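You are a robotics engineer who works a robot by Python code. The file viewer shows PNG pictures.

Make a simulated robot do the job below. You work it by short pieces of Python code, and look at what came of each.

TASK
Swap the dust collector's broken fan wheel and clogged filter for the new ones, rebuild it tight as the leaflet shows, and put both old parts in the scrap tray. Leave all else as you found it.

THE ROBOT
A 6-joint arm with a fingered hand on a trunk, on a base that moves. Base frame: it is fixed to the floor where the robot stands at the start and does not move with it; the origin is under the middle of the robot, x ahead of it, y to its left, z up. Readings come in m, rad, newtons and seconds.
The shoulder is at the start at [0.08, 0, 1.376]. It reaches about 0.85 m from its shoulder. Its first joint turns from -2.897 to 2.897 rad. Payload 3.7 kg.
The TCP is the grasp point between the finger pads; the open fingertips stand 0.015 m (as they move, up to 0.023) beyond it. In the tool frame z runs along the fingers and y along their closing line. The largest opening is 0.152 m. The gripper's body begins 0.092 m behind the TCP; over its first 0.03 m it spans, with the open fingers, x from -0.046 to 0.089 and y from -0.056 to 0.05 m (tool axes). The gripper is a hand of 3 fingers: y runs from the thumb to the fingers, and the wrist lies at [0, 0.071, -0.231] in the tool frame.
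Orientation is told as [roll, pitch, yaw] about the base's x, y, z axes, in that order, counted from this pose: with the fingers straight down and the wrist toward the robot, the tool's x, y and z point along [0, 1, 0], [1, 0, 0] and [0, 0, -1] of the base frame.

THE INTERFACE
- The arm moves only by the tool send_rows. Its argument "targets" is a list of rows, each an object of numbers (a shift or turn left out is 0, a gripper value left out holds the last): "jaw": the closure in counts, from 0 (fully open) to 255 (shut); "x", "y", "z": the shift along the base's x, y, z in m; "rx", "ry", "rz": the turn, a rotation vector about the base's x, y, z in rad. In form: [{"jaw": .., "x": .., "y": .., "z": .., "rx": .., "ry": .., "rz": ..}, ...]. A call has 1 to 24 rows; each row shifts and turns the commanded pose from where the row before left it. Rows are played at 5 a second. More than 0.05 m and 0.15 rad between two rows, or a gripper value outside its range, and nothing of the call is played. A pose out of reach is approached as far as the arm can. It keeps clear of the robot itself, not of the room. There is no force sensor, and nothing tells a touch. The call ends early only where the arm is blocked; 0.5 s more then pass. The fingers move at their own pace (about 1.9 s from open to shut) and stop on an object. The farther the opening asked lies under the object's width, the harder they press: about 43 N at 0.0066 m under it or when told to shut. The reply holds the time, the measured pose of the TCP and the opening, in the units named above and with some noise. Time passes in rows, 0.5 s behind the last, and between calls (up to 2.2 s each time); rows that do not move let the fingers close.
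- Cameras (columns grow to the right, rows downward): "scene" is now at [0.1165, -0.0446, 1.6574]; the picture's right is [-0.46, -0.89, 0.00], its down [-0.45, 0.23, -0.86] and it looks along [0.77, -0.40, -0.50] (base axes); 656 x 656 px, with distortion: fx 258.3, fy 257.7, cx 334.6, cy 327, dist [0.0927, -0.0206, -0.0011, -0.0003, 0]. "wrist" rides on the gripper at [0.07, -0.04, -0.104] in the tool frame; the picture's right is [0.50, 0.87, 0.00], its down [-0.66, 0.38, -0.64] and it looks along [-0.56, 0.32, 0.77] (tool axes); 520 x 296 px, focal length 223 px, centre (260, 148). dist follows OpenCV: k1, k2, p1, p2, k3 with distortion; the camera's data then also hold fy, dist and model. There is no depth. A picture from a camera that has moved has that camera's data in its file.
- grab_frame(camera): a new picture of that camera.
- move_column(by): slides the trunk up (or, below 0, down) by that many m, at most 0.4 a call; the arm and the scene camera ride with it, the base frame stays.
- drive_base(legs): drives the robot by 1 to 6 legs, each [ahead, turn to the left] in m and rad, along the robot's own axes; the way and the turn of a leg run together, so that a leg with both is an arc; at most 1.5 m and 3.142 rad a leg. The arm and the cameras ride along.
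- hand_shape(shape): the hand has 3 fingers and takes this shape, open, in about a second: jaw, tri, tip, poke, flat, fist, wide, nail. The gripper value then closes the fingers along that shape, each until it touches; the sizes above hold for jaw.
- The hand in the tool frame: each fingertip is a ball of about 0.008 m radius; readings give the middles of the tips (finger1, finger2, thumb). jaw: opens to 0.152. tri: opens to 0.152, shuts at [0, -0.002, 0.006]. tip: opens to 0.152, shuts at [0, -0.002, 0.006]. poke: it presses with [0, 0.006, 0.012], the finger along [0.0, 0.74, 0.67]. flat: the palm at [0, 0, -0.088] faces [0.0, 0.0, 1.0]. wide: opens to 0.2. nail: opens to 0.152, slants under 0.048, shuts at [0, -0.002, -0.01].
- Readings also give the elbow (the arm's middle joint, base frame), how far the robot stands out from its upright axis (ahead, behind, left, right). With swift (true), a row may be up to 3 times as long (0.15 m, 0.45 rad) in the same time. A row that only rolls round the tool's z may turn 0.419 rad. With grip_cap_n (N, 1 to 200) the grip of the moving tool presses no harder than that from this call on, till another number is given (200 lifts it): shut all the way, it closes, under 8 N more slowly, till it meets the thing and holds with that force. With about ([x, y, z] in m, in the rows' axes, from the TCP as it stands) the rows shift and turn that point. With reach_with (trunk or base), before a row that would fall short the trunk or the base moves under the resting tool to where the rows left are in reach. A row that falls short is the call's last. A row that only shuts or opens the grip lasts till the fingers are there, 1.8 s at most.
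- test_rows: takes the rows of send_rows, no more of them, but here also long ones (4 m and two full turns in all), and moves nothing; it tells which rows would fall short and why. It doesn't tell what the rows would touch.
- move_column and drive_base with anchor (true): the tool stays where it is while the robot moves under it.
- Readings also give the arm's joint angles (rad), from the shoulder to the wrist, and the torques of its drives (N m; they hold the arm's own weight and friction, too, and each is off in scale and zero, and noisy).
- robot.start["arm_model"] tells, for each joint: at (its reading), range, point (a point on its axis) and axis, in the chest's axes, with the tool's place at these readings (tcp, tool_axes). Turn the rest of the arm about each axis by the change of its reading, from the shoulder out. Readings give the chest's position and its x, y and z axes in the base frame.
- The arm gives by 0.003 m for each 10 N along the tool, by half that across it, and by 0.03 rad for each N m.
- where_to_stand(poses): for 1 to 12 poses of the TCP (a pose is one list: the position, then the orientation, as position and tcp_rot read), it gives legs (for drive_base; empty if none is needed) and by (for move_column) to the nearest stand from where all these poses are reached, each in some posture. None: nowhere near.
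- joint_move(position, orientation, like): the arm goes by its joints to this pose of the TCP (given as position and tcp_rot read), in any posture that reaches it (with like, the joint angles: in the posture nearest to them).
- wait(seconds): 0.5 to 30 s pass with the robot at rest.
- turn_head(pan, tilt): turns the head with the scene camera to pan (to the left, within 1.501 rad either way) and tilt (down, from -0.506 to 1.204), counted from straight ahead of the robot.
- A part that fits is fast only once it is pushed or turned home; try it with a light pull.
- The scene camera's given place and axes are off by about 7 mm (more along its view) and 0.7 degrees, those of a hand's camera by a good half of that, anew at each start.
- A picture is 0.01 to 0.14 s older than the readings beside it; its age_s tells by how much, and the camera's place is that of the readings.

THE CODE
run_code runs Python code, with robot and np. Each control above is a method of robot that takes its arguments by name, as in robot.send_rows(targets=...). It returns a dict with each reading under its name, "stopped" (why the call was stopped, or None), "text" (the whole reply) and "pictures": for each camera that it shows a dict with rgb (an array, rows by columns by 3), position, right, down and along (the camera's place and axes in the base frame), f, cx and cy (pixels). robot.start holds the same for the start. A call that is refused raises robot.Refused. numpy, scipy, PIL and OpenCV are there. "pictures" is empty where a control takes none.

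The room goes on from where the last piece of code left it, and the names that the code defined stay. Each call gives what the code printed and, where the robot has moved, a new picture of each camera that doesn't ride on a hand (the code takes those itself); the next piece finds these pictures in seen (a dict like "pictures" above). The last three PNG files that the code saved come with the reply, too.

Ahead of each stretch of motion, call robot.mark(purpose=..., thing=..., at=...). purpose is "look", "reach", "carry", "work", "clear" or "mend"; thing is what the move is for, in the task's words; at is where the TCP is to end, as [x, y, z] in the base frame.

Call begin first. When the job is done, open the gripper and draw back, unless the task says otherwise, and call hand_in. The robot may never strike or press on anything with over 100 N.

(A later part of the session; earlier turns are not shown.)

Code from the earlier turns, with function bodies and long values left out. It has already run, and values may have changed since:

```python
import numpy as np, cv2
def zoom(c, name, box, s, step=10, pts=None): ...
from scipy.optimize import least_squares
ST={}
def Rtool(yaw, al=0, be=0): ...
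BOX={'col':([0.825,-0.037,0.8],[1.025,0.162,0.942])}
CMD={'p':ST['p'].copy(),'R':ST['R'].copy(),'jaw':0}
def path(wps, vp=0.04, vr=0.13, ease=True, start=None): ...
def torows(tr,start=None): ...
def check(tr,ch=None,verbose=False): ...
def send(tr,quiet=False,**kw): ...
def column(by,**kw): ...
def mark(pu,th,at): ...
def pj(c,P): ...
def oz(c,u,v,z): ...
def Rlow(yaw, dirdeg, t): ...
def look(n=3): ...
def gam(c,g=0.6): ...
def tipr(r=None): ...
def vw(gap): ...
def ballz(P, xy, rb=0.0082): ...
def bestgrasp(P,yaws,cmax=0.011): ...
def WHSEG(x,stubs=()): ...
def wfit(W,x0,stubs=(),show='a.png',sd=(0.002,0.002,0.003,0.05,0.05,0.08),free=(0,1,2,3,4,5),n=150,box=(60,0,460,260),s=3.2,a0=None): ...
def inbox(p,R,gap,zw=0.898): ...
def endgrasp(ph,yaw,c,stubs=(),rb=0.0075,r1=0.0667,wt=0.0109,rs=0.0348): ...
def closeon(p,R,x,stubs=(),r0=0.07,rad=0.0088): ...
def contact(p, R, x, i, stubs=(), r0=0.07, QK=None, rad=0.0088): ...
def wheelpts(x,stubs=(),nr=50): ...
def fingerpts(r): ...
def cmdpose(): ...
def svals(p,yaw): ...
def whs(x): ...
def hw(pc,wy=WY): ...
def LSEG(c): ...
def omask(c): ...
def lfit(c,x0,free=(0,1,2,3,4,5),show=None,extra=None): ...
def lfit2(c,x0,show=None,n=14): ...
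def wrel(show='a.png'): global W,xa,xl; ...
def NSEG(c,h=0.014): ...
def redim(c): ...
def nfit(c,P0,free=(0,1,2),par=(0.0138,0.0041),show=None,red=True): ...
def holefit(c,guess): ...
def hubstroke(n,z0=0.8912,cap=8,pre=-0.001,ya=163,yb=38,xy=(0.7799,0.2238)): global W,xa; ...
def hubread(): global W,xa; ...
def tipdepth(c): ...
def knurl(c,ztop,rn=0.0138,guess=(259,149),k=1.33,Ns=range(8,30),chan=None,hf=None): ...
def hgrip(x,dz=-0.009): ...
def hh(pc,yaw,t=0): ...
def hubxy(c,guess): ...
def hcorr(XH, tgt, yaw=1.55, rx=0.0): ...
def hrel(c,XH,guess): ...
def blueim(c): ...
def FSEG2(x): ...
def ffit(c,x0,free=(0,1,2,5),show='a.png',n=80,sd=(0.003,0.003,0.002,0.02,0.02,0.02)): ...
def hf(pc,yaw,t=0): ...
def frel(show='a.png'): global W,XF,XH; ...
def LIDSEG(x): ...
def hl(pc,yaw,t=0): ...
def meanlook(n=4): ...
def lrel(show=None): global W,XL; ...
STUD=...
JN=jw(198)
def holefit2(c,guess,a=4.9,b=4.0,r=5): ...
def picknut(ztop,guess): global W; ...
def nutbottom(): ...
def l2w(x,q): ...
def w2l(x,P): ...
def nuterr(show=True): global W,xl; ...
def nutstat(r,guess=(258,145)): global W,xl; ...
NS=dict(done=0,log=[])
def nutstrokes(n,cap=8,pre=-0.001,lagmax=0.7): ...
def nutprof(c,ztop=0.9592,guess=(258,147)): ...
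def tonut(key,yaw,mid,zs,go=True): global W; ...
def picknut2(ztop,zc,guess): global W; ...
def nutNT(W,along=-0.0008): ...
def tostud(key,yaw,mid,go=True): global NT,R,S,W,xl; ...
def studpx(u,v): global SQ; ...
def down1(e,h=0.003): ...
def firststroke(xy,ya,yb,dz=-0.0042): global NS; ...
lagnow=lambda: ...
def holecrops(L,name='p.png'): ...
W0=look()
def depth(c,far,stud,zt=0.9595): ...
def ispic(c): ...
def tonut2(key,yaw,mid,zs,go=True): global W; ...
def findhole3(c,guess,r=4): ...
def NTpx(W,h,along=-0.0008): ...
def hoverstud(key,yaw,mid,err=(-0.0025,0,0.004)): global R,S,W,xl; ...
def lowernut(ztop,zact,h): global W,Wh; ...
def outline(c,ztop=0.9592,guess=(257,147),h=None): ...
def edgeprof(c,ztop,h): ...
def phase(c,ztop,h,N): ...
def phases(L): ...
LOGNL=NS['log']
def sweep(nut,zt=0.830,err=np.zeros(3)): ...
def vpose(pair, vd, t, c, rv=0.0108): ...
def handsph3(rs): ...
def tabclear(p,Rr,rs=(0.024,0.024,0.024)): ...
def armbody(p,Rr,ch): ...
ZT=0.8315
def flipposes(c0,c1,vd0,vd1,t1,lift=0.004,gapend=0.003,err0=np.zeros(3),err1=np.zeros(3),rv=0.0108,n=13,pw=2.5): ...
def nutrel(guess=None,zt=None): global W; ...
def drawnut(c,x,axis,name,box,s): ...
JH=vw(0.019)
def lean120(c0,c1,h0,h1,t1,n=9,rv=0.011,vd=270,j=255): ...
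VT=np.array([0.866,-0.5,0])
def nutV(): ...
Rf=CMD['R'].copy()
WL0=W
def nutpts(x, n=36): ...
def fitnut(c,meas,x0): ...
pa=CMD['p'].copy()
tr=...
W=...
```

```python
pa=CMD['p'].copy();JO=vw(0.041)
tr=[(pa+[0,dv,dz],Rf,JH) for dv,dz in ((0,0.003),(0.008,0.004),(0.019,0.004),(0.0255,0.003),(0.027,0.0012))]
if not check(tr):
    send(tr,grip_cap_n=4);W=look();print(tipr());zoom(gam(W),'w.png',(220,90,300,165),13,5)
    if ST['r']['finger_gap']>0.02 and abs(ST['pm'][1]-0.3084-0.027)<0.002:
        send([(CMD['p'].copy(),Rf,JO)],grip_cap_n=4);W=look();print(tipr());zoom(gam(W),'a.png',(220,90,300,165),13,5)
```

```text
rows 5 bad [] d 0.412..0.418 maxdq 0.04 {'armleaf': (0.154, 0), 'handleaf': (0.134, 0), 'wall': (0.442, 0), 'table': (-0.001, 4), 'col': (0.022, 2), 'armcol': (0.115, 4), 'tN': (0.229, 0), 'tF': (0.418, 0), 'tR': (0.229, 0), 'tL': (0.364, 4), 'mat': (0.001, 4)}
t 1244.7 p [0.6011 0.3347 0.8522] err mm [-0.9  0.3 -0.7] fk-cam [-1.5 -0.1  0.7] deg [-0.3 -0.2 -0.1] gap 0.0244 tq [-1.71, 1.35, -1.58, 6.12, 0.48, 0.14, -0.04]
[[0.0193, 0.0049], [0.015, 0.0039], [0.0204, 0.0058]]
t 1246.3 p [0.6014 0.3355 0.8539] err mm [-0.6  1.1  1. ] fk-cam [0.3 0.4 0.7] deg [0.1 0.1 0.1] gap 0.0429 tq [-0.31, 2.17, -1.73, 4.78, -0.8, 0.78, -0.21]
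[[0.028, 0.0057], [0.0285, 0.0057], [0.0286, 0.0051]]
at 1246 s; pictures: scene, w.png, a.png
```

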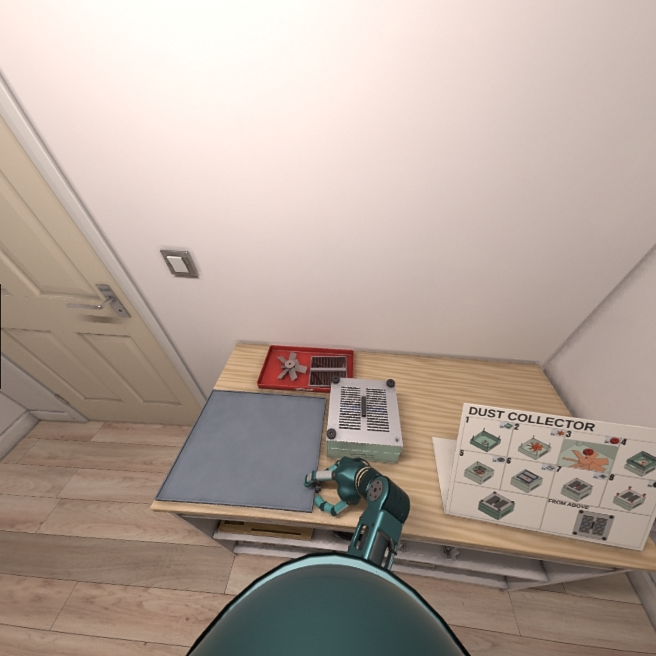

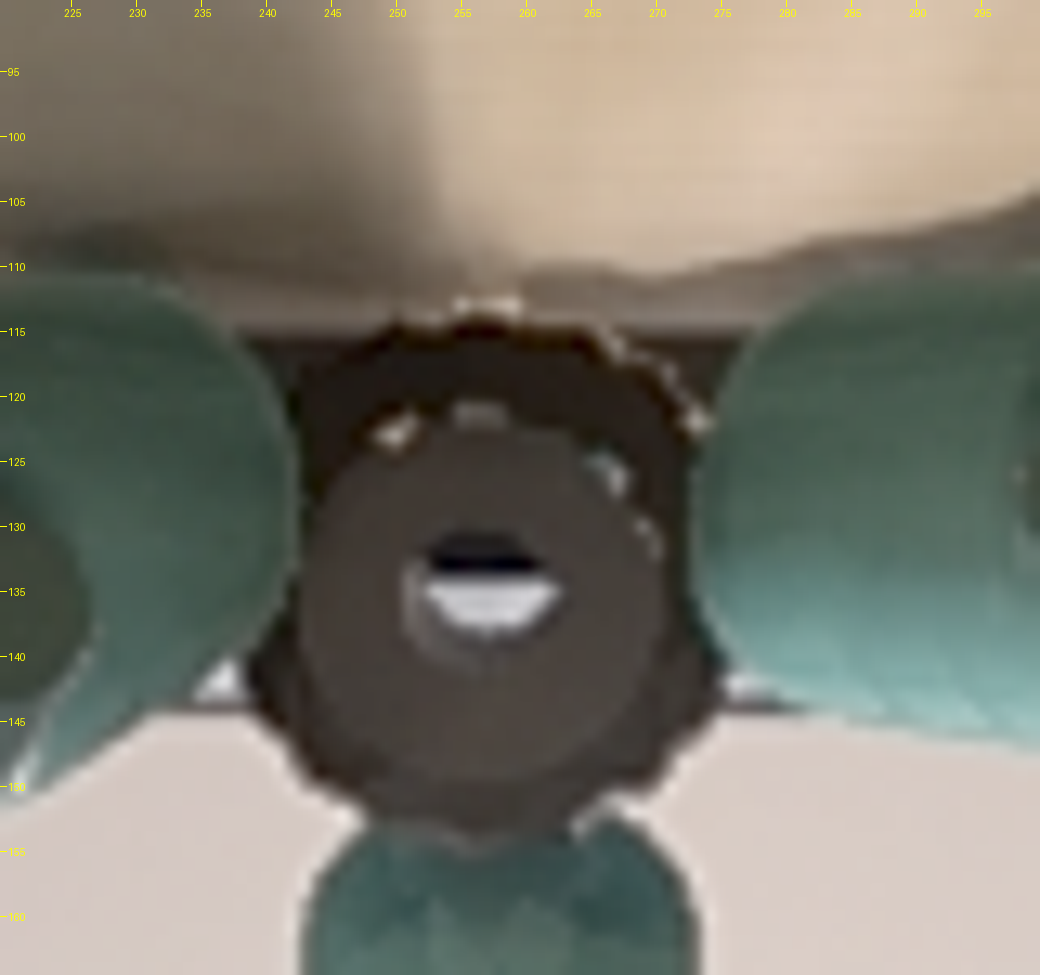

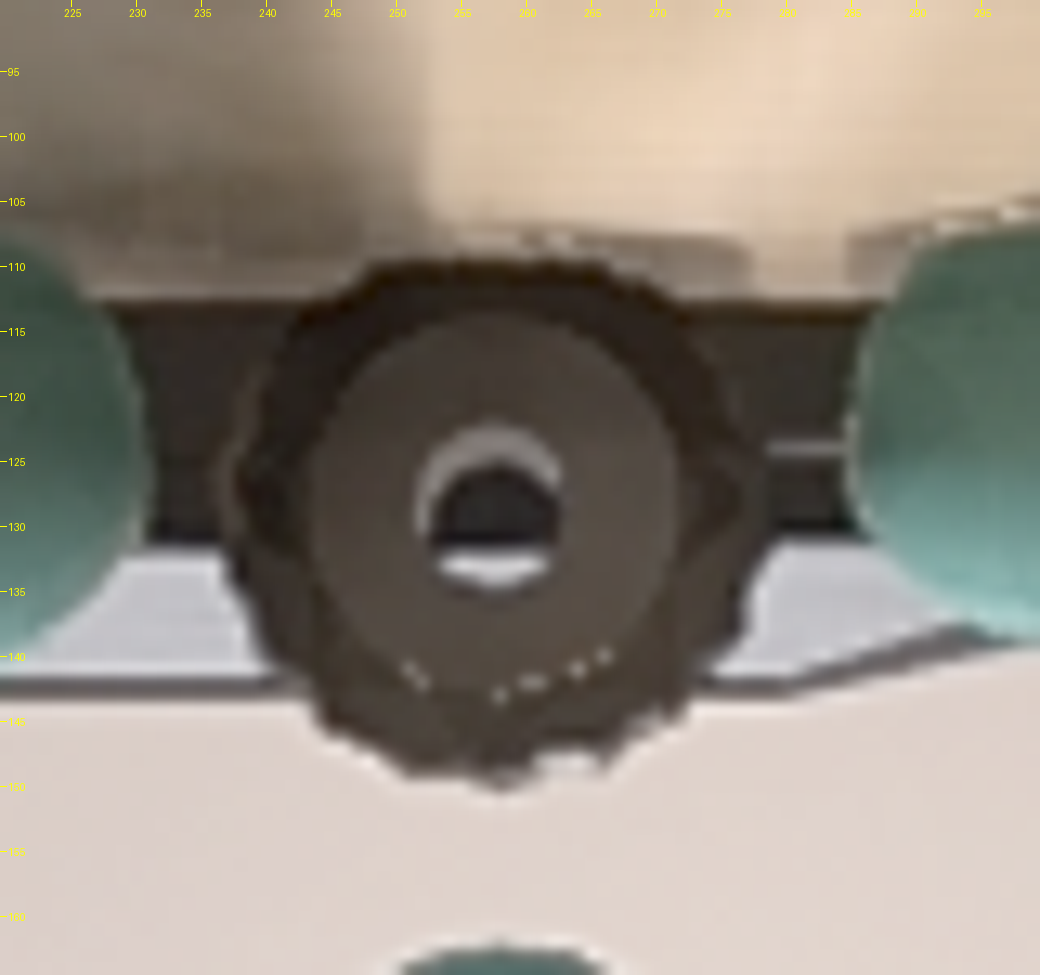

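```python
F2=-VT*0.0285+[0,0,0.0058];b0=CMD['p']+Rf@F2;print(b0);tr=[]
for s in np.linspace(0,1,10)[1:]:
    k=(1-np.cos(np.pi*s))/2*0.35+0.65*s;Rr=Rlow(150,270,50*(1-k));b=b0+(np.array([0.602,0.3555,0.8522])-b0)*[k,k,k**1.6]+[0,0,0.003*np.sin(np.pi*min(1,2*k))]
    tr.append((b-Rr@F2,Rr,JO))
for dv,dz in ((-0.004,-0.0003),(-0.009,-0.0003),(-0.014,0),(-0.018,0.001),(-0.019,0.006),(-0.016,0.014),(-0.012,0.019)): tr.append((tr[8][0]+[0,dv,dz],Rr,JO))
print([tabclear(p,Rr_,(0.0285,)*3) for p,Rr_,_ in tr])
if not check(tr): send(tr,grip_cap_n=4);W=look();zoom(gam(W),'w.png',(200,70,320,180),9,10)
```

```text
[0.60199964 0.35712386 0.87096084]
[(1.3, 0, 6.7), (4.4, 0, 9.6), (6.4, 0, 12.8), (6.8, 0, 15.6), (7.4, 0, 11.9), (9.1, 0, 9.0), (10.4, 0, 5.9), (11.3, 0, 3.1), (12.0, 0, 0.7), (11.7, 0, 0.4), (11.7, 0, 0.4), (12.0, 0, 0.8), (13.0, 0, 2.9), (18.0, 0, 7.9), (26.0, 0, 14.9), (31.0, 0, 19.7)]
rows 16 bad [] d 0.345..0.399 maxdq 0.17 {'armleaf': (0.188, 0), 'handleaf': (0.161, 0), 'wall': (0.436, 0), 'table': (-0.002, 0), 'col': (0.016, 0), 'armcol': (0.121, 0), 'tN': (0.223, 0), 'tF': (0.412, 0), 'tR': (0.224, 0), 'tL': (0.342, 8), 'mat': (0.0, 9)}
t 1249.9 p [0.6017 0.3143 0.8772] err mm [-0.3 -0.7  0.2] fk-cam [-1.3  0.1  0.6] deg [-0.1 -0.  -0.2] gap 0.0416 tq [-1.62, 3.16, -1.68, 6.22, -0.56, 0.44, 0.07]
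at 1250 s; pictures: scene, w.png
```

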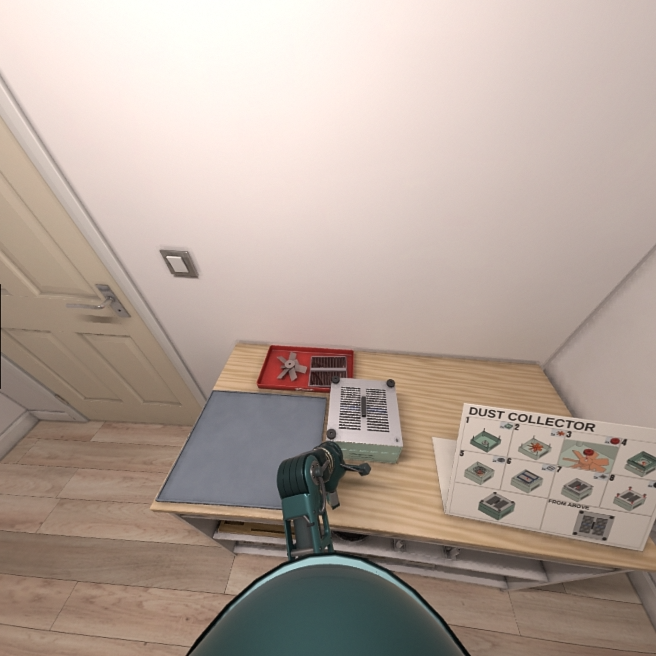

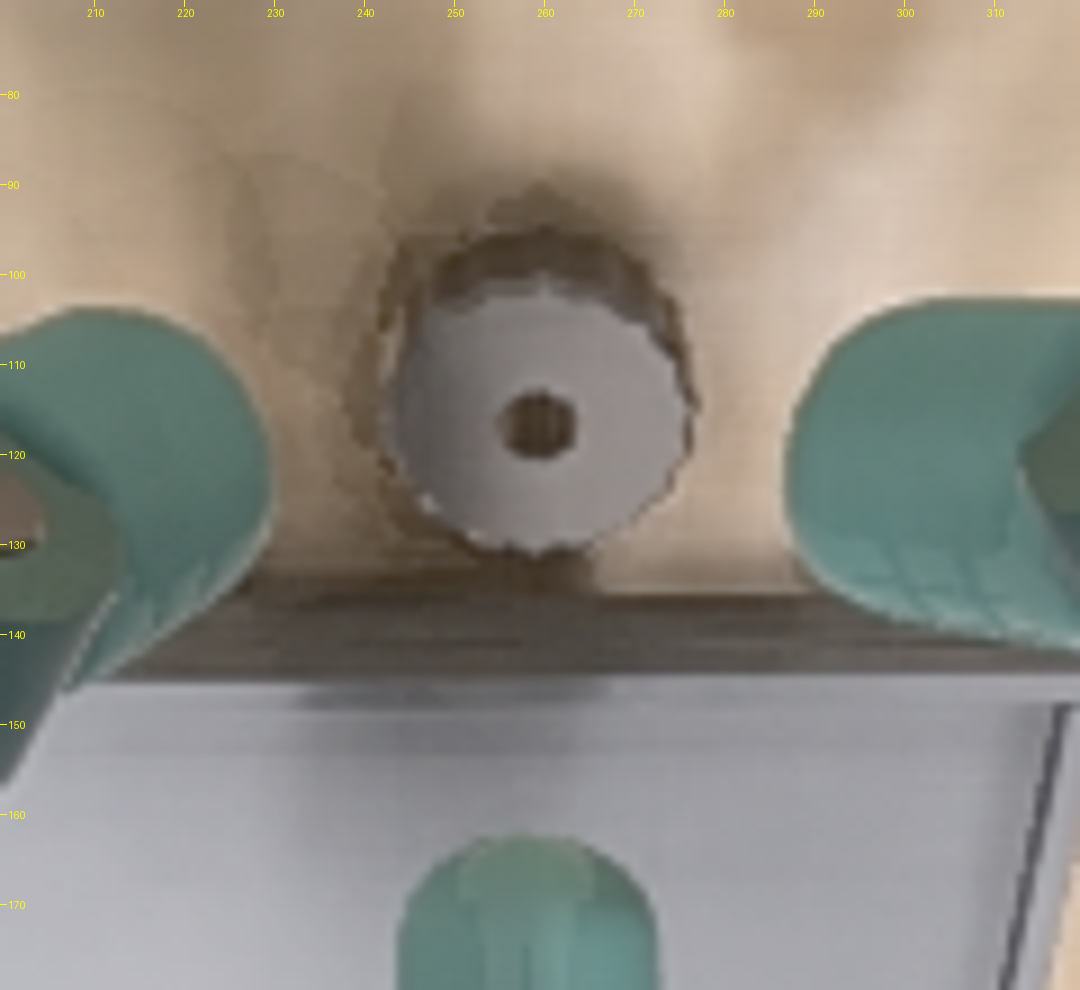

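```python
BOX['mat']=([0.548,0.3440,0.83],[0.867,0.74,0.8420]);P=oz(W,259.3,116.9,0.8438);print(P);Wh=W;er=ST['pm']-CMD['p']
R=Rtool(100);pc=np.r_[P[:2],0.8452]-[-0.0006,0,0.0003]
tr=path([(pc+[0,0,0.02],Rtool(112),JN),(pc+[0,0,0.011],R,JN),(pc,R,JN)],vp=0.012);bad=check(tr);print(tabclear(*tr[-1][:2],(0.025,)*3));tx=robot.test_rows(targets=torows(tr))['text'];print(tx)
if not bad and tx.startswith('every'):
    mark('reach','righted lid nut',pc);send(tr,grip_cap_n=8);W=look();h2=findhole3(W,(258,146),5);P2=oz(W,*h2,0.8438);print('low',h2,np.round((P2-ST['pm'])*1e3,1));zoom(gam(W),'w.png',(190,90,330,200),8,10)
```

```text
[0.60084028 0.31223003 0.8438    ]
rows 9 bad [] d 0.348..0.407 maxdq 0.11 {'armleaf': (0.335, 8), 'handleaf': (0.208, 0), 'wall': (0.438, 0), 'table': (-0.005, 8), 'col': (0.018, 0), 'armcol': (0.116, 8), 'tN': (0.232, 8), 'tF': (0.418, 0), 'tR': (0.234, 0), 'tL': (0.333, 8), 'mat': (0.002, 8)}
(-1.1, 0, 1.8)
every row is in reach
fingertips at the last pose, as now bent (base frame): [[0.638, 0.163, 0.839], [0.688, 0.158, 0.839], [0.659, 0.117, 0.839]]
t 1252.2 p [0.6027 0.3131 0.8461] err mm [1.3 0.9 1.2] fk-cam [1.8 0.1 0.4] deg [ 0.2  0.1 -0.4] gap 0.0344 tq [-1.93, 3.51, -1.96, 5.7, 0.04, 0.1, -0.13]
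low (np.float64(258.25), np.float64(145.75)) [-0.5 -0.1 -2.3]
at 1252 s; pictures: scene, w.png
```

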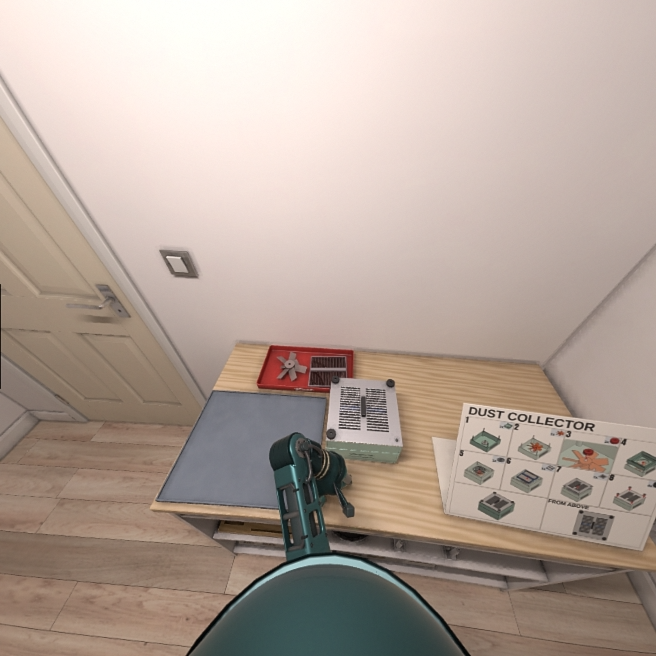

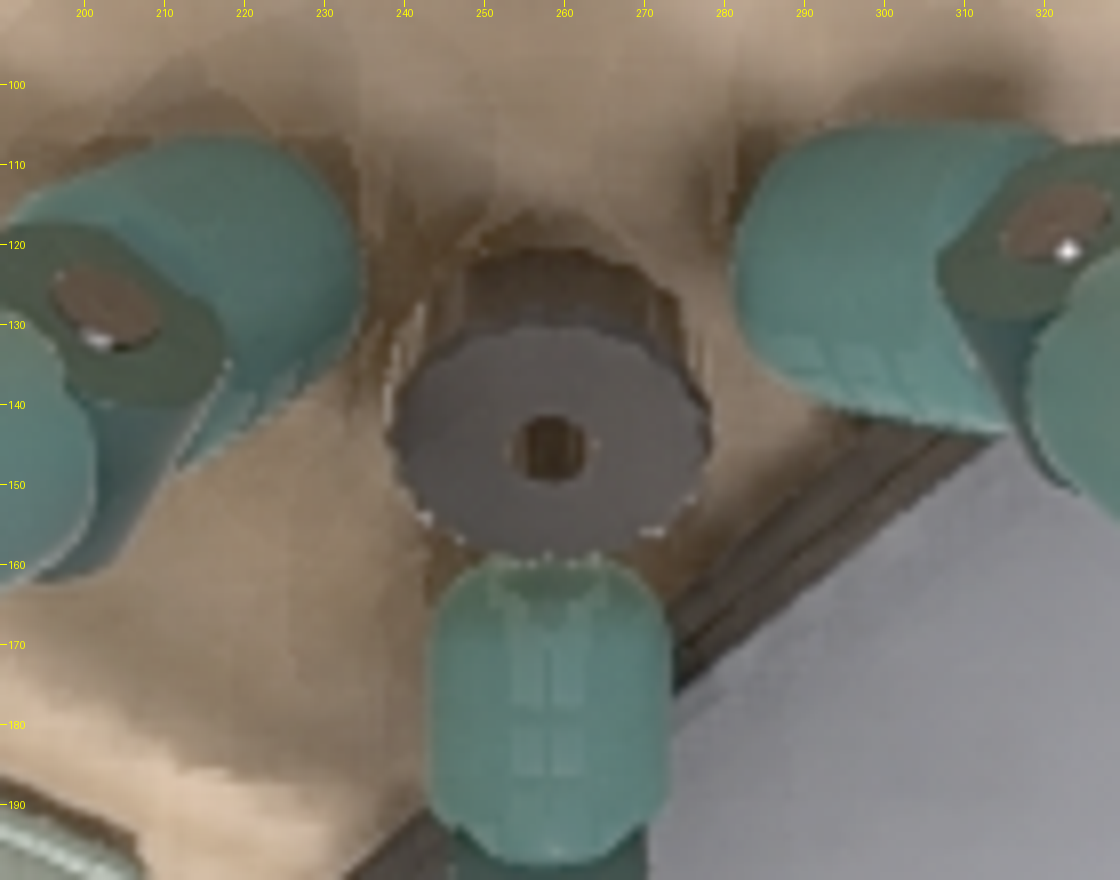

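```python
send([(CMD['p'].copy(),R,255)],grip_cap_n=8);W=look();h=findhole3(W,(258,147),3);print(h,tipr())
if h[1]>145.2 and ST['r']['finger_gap']>0.018:
    mark('carry','last black lid nut to the near right stud',np.r_[STUD['NR'][:2],0.963]);column(0.102);W=look();h=findhole3(W,(258,147),3);print(h,tipr(),ST['ch'])
zoom(gam(W),'w.png',(190,90,330,200),8,10)
```

```text
t 1253.3 p [0.6006 0.3131 0.8443] err mm [-0.8  0.9 -0.6] fk-cam [-1.9 -0.1 -0.8] deg [ 0.1  0.3 -0.1] gap 0.0219 tq [-1.05, 3.78, -1.34, 5.4, -0.78, 0.24, 0.03]
(np.float64(256.0), np.float64(147.75)) [[0.0173, 0.0063], [0.0181, 0.0059], [0.0192, 0.0061]]
t 1255.0 p [0.601  0.313  0.9464] err mm [-0.5  0.7  1. ] fk-cam [-1.7  1.6 -0.5] deg [ 0.   0.2 -0.2] gap 0.022 tq [-1.17, 4.62, -1.7, 5.96, -0.74, 0.03, -0.04]
(np.float64(256.0), np.float64(148.0)) [[0.0173, 0.0063], [0.0181, 0.0059], [0.018, 0.006]] [0.25621174 0.27053058 1.4734    ]
at 1255 s; pictures: scene, w.png
```

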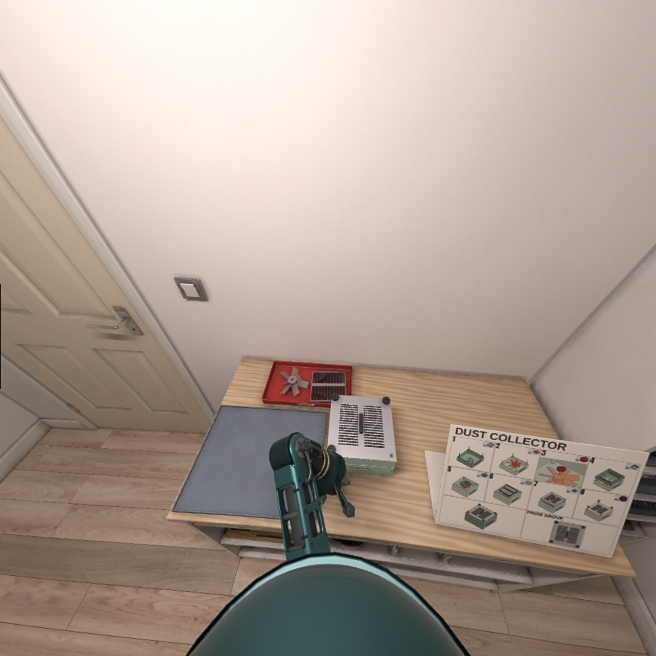

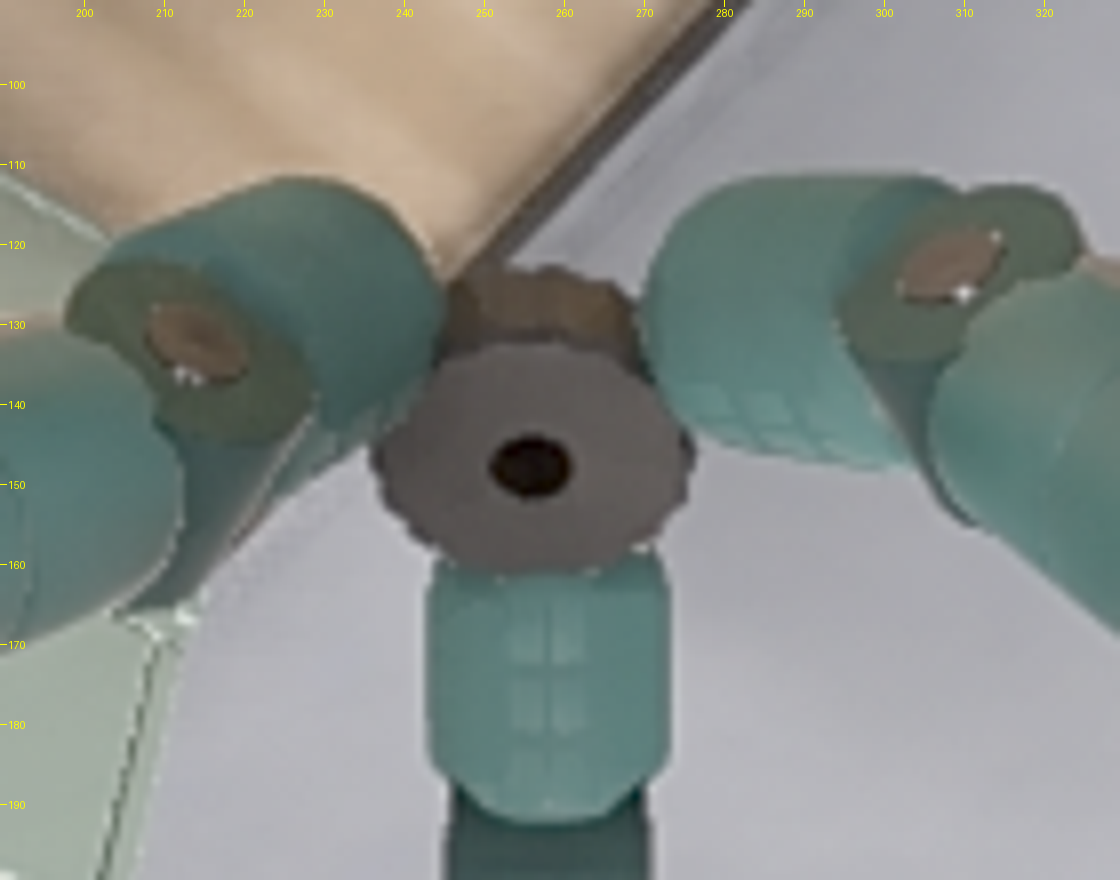

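```python
NT=NTpx(W,(256.0,147.8));print(NT)
hoverstud('NR',150,[([0.615,0.255,0.99],122),([0.655,0.18,1.008],142)],err=(-0.0005,0,0.0005))
```

```text
[-0.00127433 -0.00061717  0.00178071]
rows 9 bad [] d 0.345..0.402 maxdq 0.20 {'armleaf': (0.189, 8), 'handleaf': (0.033, 8), 'wall': (0.35, 8), 'table': (0.105, 0), 'col': (0.036, 8), 'armcol': (0.207, 0), 'tN': (0.248, 8), 'tF': (0.397, 8), 'tR': (0.247, 8), 'tL': (0.374, 0), 'mat': (0.103, 0)}
studs/walls (0.024, 8)
t 1257.3 p [0.6991 0.1353 0.998 ] err mm [0.8 1.6 1. ] fk-cam [-2.3  0.4 -0.4] deg [-0.3  0.1 -0.1] gap 0.022 tq [-1.8, 6.91, -1.67, 6.48, -0.38, 0.8, 0.05]
[[0.0173, 0.0063], [0.0181, 0.0059], [0.018, 0.006]] (np.float64(256.0), np.float64(147.0))
lid [0.7814 0.2247 0.9446] deg [ 0.23 -0.14  1.34] corr -0.69
[[261.33626678 112.40139568]
 [261.2183107  105.97965085]]
at 1257 s; pictures: scene, w.png
```

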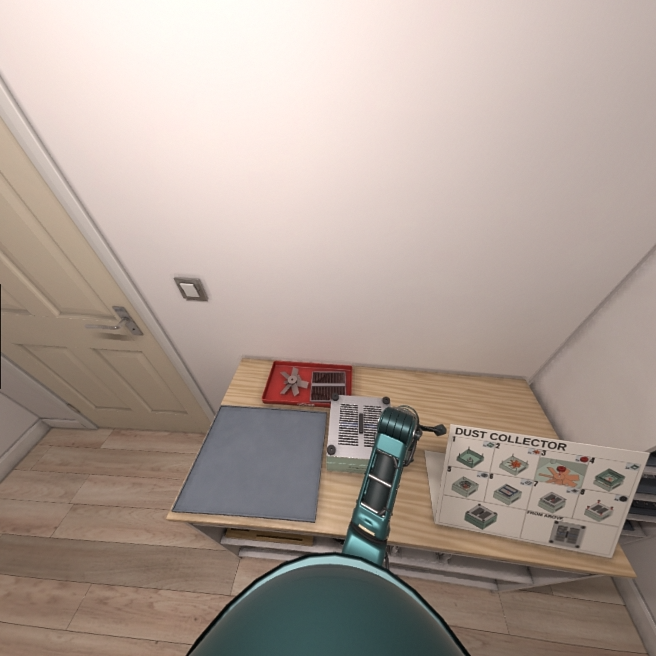

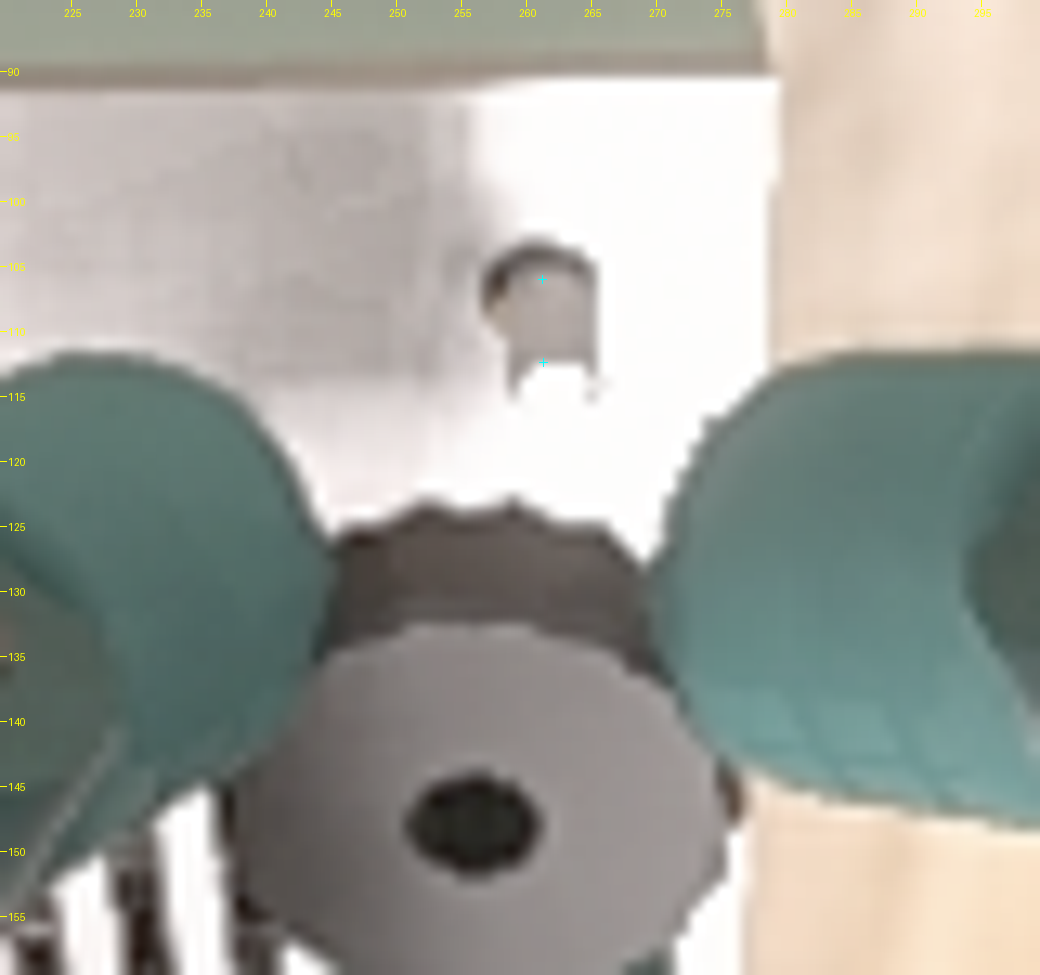

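```python
NT=NTpx(W,(255.9,148.0));e=studpx(262.0,114.5);e=down1(e,0.004)
```

```text
tip [0.6959 0.1373 0.9544] in lid [-0.0875 -0.0853  0.0104] e [ -4.3   1.3 -28. ]
rows 4 bad [] d 0.403..0.414 maxdq 0.03 {'armleaf': (0.179, 3), 'handleaf': (0.029, 3), 'wall': (0.351, 0), 'table': (0.123, 3), 'col': (0.012, 3), 'armcol': (0.2, 3), 'tN': (0.238, 3), 'tF': (0.392, 3), 'tR': (0.237, 3), 'tL': (0.47, 3), 'mat': (0.219, 3)}
t 1258.6 p [0.693  0.1349 0.9744] err mm [-0.9 -0.1  1.5] fk-cam [-1.   1.  -0.2] deg [-0.3  0.  -0.1] gap 0.0224 tq [-1.71, 6.5, -1.89, 6.4, -0.37, 0.76, 0.06]
lid [0.7808 0.2249 0.9446] 1.35 tip-nutbottom mm [ 1.   1.8 -4.4] hole (np.float64(256.25), np.float64(148.25)) [[0.0173, 0.0063], [0.0178, 0.0046], [0.0182, 0.0047]]
at 1259 s; pictures: scene, w.png
```

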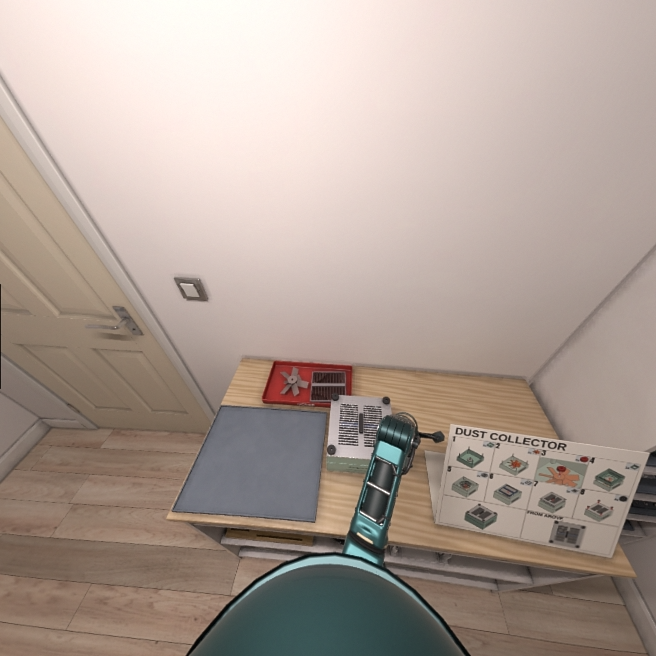

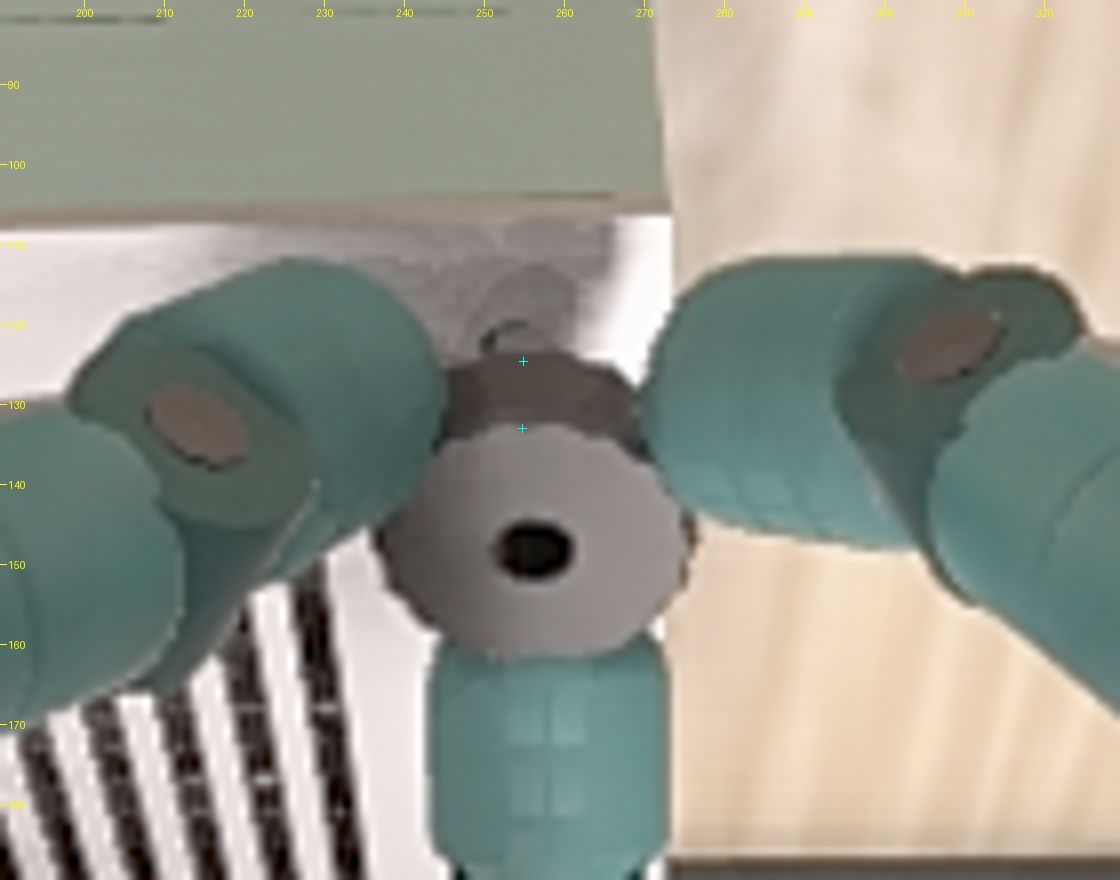

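```python
p1=CMD['p']+[e[0]*0.8,e[1]*0.9,-0.003]
send([(p1+[0,0,0.0015],R,255),(p1,R,255)],grip_cap_n=8);e=nuterr()
if np.linalg.norm(e[:2])<0.0015:
    p1=CMD['p']+[e[0]*0.6,e[1]*0.6,0];send([(p1+[0,0,-0.0005],R,255),(p1+[0,0,-0.0025],R,255),(p1+[0,0,e[2]-0.004],R,255)],grip_cap_n=8);e=nuterr()
```

```text
t 1259.5 p [0.6946 0.137  0.9714] err mm [-0.1  0.3  1.5] fk-cam [-0.7 -0.   1. ] deg [-0.2 -0.  -0.2] gap 0.0216 tq [-1.78, 6.39, -1.51, 6.55, -0.3, 0.78, 0.04]
lid [0.7814 0.2249 0.9447] 1.25 tip-nutbottom mm [-0.1 -0.  -1.3] hole (np.float64(256.25), np.float64(148.0)) [[0.0173, 0.0063], [0.0181, 0.0056], [0.0182, 0.0047]]
t 1260.6 p [0.6949 0.1372 0.9662] err mm [0.3 0.6 1.5] fk-cam [-1.9  1.  -0.2] deg [-0.2 -0.  -0.2] gap 0.0216 tq [-1.0, 6.25, -1.53, 6.95, -0.22, 0.76, 0.05]
lid [0.7814 0.2253 0.9449] 1.2 tip-nutbottom mm [-0.5  0.1  4.1] hole (np.float64(256.25), np.float64(148.0)) [[0.0173, 0.0063], [0.0181, 0.0056], [0.0182, 0.0047]]
at 1261 s; pictures: scene, w.png
```

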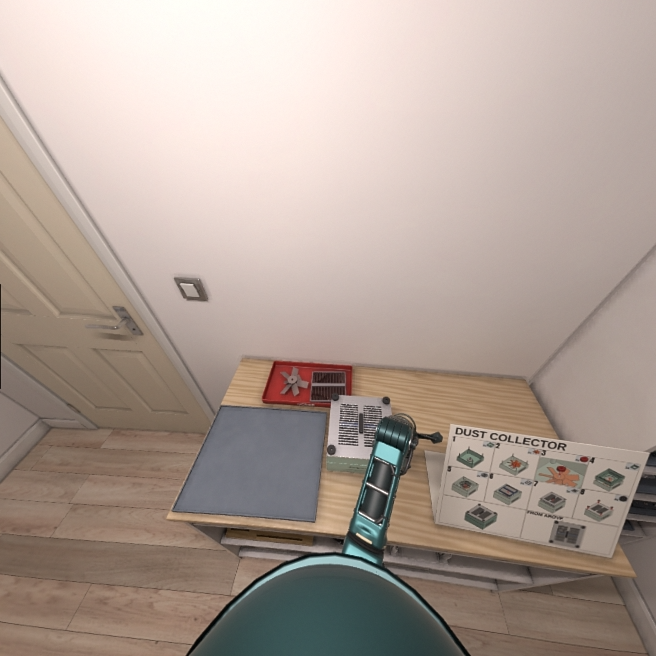

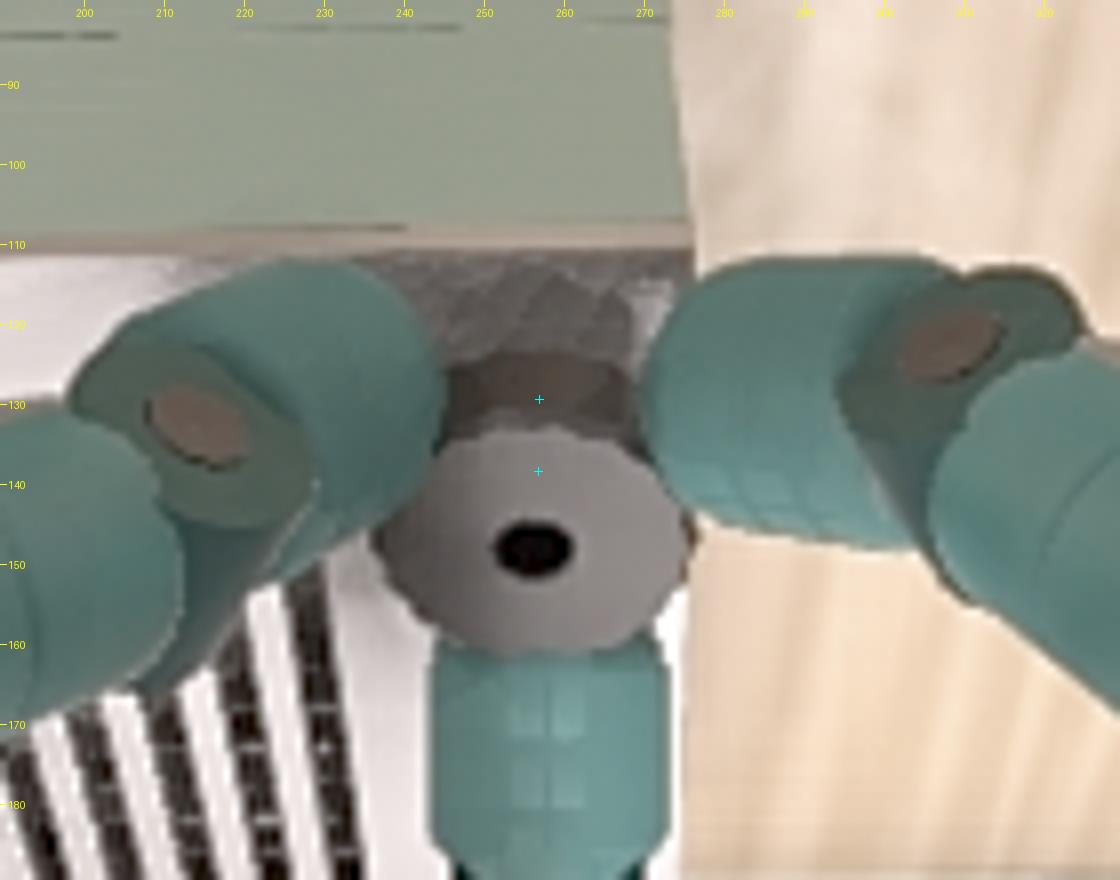

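```python
firststroke((0.6946,0.1374),150,60,dz=-0.0042);NS['z0']=0.958;NS['xy']=(0.6954,0.1375)
if abs(lagnow())<0.8: nutstrokes(3,lagmax=0.9)
```

```text
rows 9 bad [] d 0.421..0.490 maxdq 0.29 {'armleaf': (0.174, 1), 'handleaf': (0.028, 0), 'wall': (0.325, 8), 'table': (0.111, 1), 'col': (-0.0, 1), 'armcol': (0.169, 7), 'tN': (0.218, 5), 'tF': (0.372, 6), 'tR': (0.218, 5), 'tL': (0.46, 3), 'mat': (0.21, 2)}
90 t 1262.9 err [0.4 0.5 2.3] tcp-stud [-1.2  1.8] lag -0.2 gap 0.0223 hole [255.5 148.8] top-lid 16.7 0.4 lid [0.7813 0.2239 0.9447] 1.6 tq 8.4 4.73 [0.0173, 0.0181, 0.0192]
180 t 1268.6 err [ 0.6 -0.4  1.7] tcp-stud [0.4 0.4] lag -0.1 gap 0.0223 hole [256.8 145.5] top-lid 16.3 0.4 lid [0.7811 0.2241 0.9453] 1.3 tq 8.64 5.08 [0.0177, 0.0171, 0.0192]
270 t 1273.7 err [ 0.9 -0.6  2.2] tcp-stud [0.4 1.6] lag -0.6 gap 0.022 hole [256. 145.] top-lid 15.8 0.6 lid [0.7812 0.223  0.9456] 1.5 tq 7.67 4.5 [0.0173, 0.0171, 0.0192]
360 t 1278.8 err [ 2.3 -1.9  2.2] tcp-stud [ 1.4 -0.2] lag -0.5 gap 0.0194 hole [258.5 144. ] top-lid 15.6 0.3 lid [0.7813 0.2236 0.9458] 1.6 tq 6.69 4.25 [0.0179, 0.0162, 0.0172]
at 1279 s; pictures: scene, a.png, w.png
```

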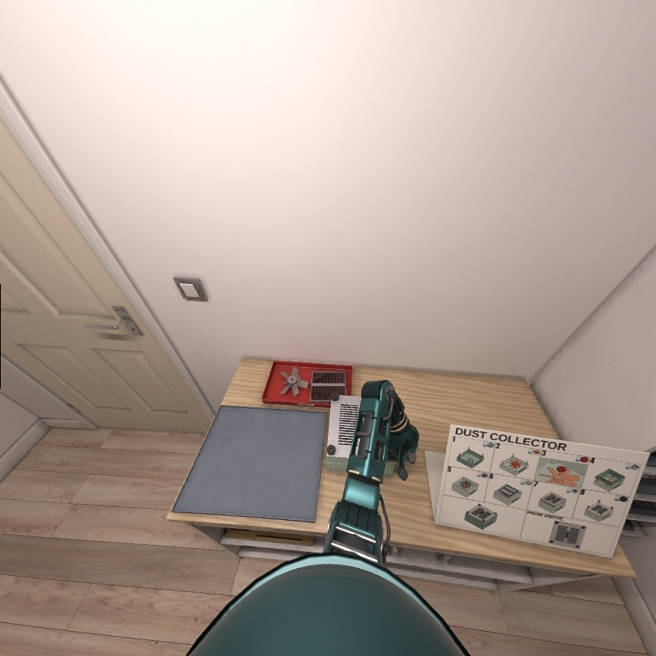

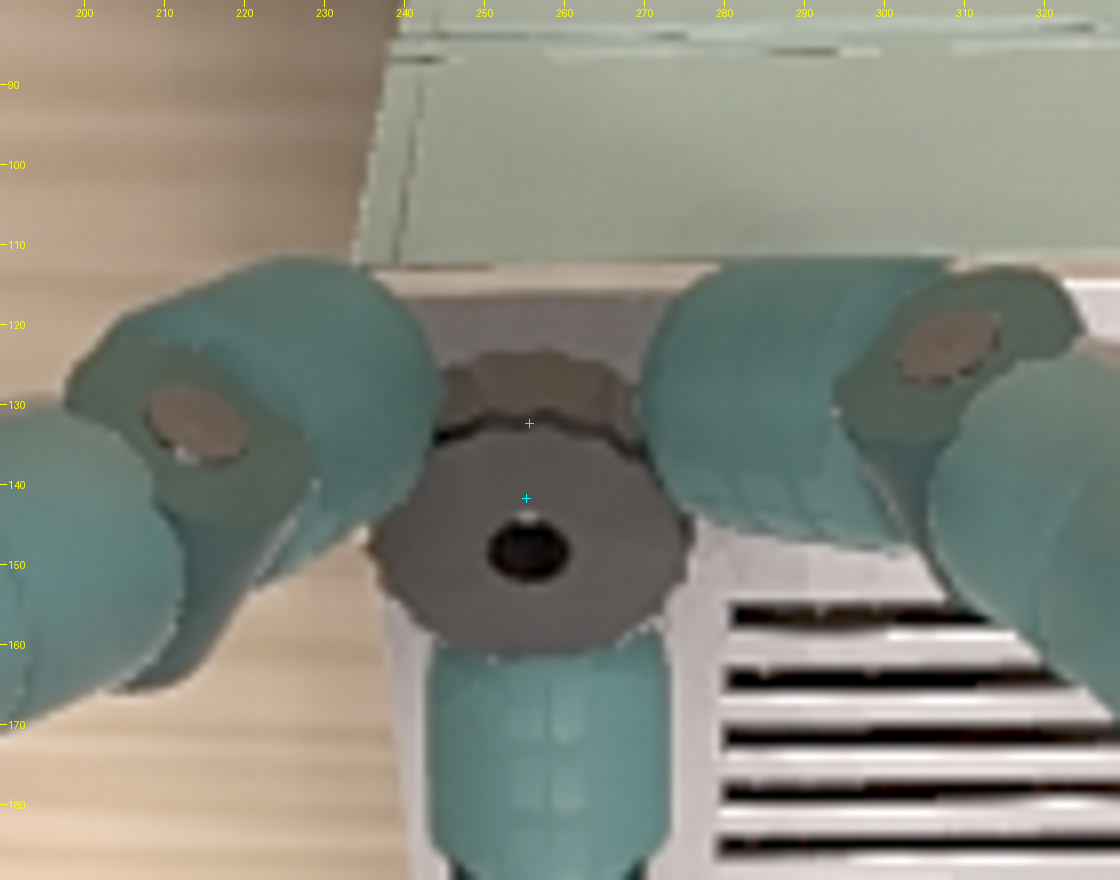

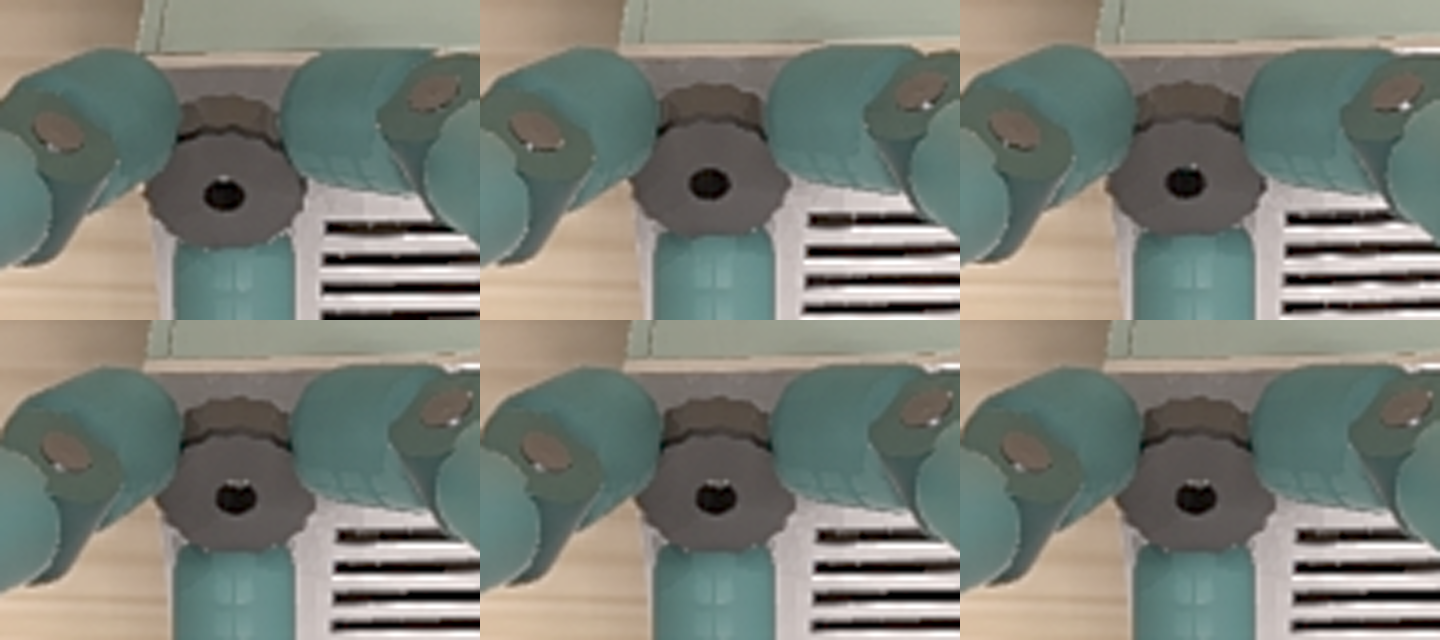

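```python
NS['z0']=0.9568;NS['xy']=(0.6947,0.1371);nutstrokes(7,lagmax=1.0)
if NS['done']==990 and lagnow()<0.2: nutstrokes(2,cap=18,lagmax=0.7);print(ST['r']['joint torques'][6])
holecrops(NS['log'][-10:]+[W0,LOGNL[-1]])
```

```text
450 t 1284.3 err [ 1.6 -0.7  2.4] tcp-stud [-0.   0.8] lag -0.5 gap 0.0222 hole [256.5 146.8] top-lid 15.4 0.1 lid [0.7816 0.2231 0.9456] 1.5 tq 6.81 4.33 [0.0179, 0.0184, 0.0193]
540 t 1289.3 err [1.5 0.4 1.1] tcp-stud [0.  0.9] lag -0.5 gap 0.0195 hole [256.  146.2] top-lid 15.3 0.5 lid [0.7818 0.2239 0.9439] 1.3 tq 5.87 4.13 [0.018, 0.0172, 0.0193]
630 t 1294.3 err [0.8 0.2 2.7] tcp-stud [-0.1  1.2] lag -0.5 gap 0.0183 hole [256.  146.5] top-lid 15.0 0.1 lid [0.781  0.2235 0.9456] 1.4 tq 6.68 4.54 [0.018, 0.0172, 0.0189]
720 t 1299.4 err [1.4 0.7 1.2] tcp-stud [0.1 1.3] lag -0.4 gap 0.0181 hole [255.2 147.5] top-lid 14.9 0.5 lid [0.7815 0.2238 0.9453] 1.3 tq 8.51 5.28 [0.0134, 0.0133, 0.0158]
810 t 1304.5 err [ 1.4 -0.6  1.1] tcp-stud [0.  0.5] lag -0.6 gap 0.0197 hole [257.2 147.2] top-lid 14.4 0.3 lid [0.7813 0.2236 0.945 ] 1.5 tq 8.81 5.7 [0.0156, 0.0152, 0.0158]
900 t 1309.9 err [ 0.4 -0.1  2.3] tcp-stud [-0.7  0.2] lag -0.3 gap 0.0224 hole [257.  146.8] top-lid 14.4 0.5 lid [0.7811 0.2244 0.9446] 1.5 tq 7.05 4.51 [0.0174, 0.018, 0.0186]
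990 t 1315.3 err [1.3 0.3 2.3] tcp-stud [-0.7  0.9] lag -0.3 gap 0.0216 hole [256.  146.5] top-lid 14.0 0.5 lid [0.7821 0.224  0.9446] 1.4 tq 6.69 3.85 [0.0166, 0.0181, 0.02]
1080 t 1320.2 err [3.4 2.4 1.5] tcp-stud [1.6 3.4] lag -0.2 gap 0.0211 hole [252.  145.5] top-lid 14.0 0.3 lid [0.7819 0.2236 0.9452] 1.4 tq 8.37 5.43 [0.0114, 0.0101, 0.0185]
1170 t 1325.8 err [2.1 0.8 2.8] tcp-stud [0.8 1. ] lag -0.5 gap 0.0214 hole [256.2 145. ] top-lid 13.7 0.1 lid [0.7814 0.2244 0.9451] 1.4 tq 6.18 4.41 [0.0172, 0.0169, 0.0181]
-0.35
at 1326 s; pictures: scene, w.png, p.png
```

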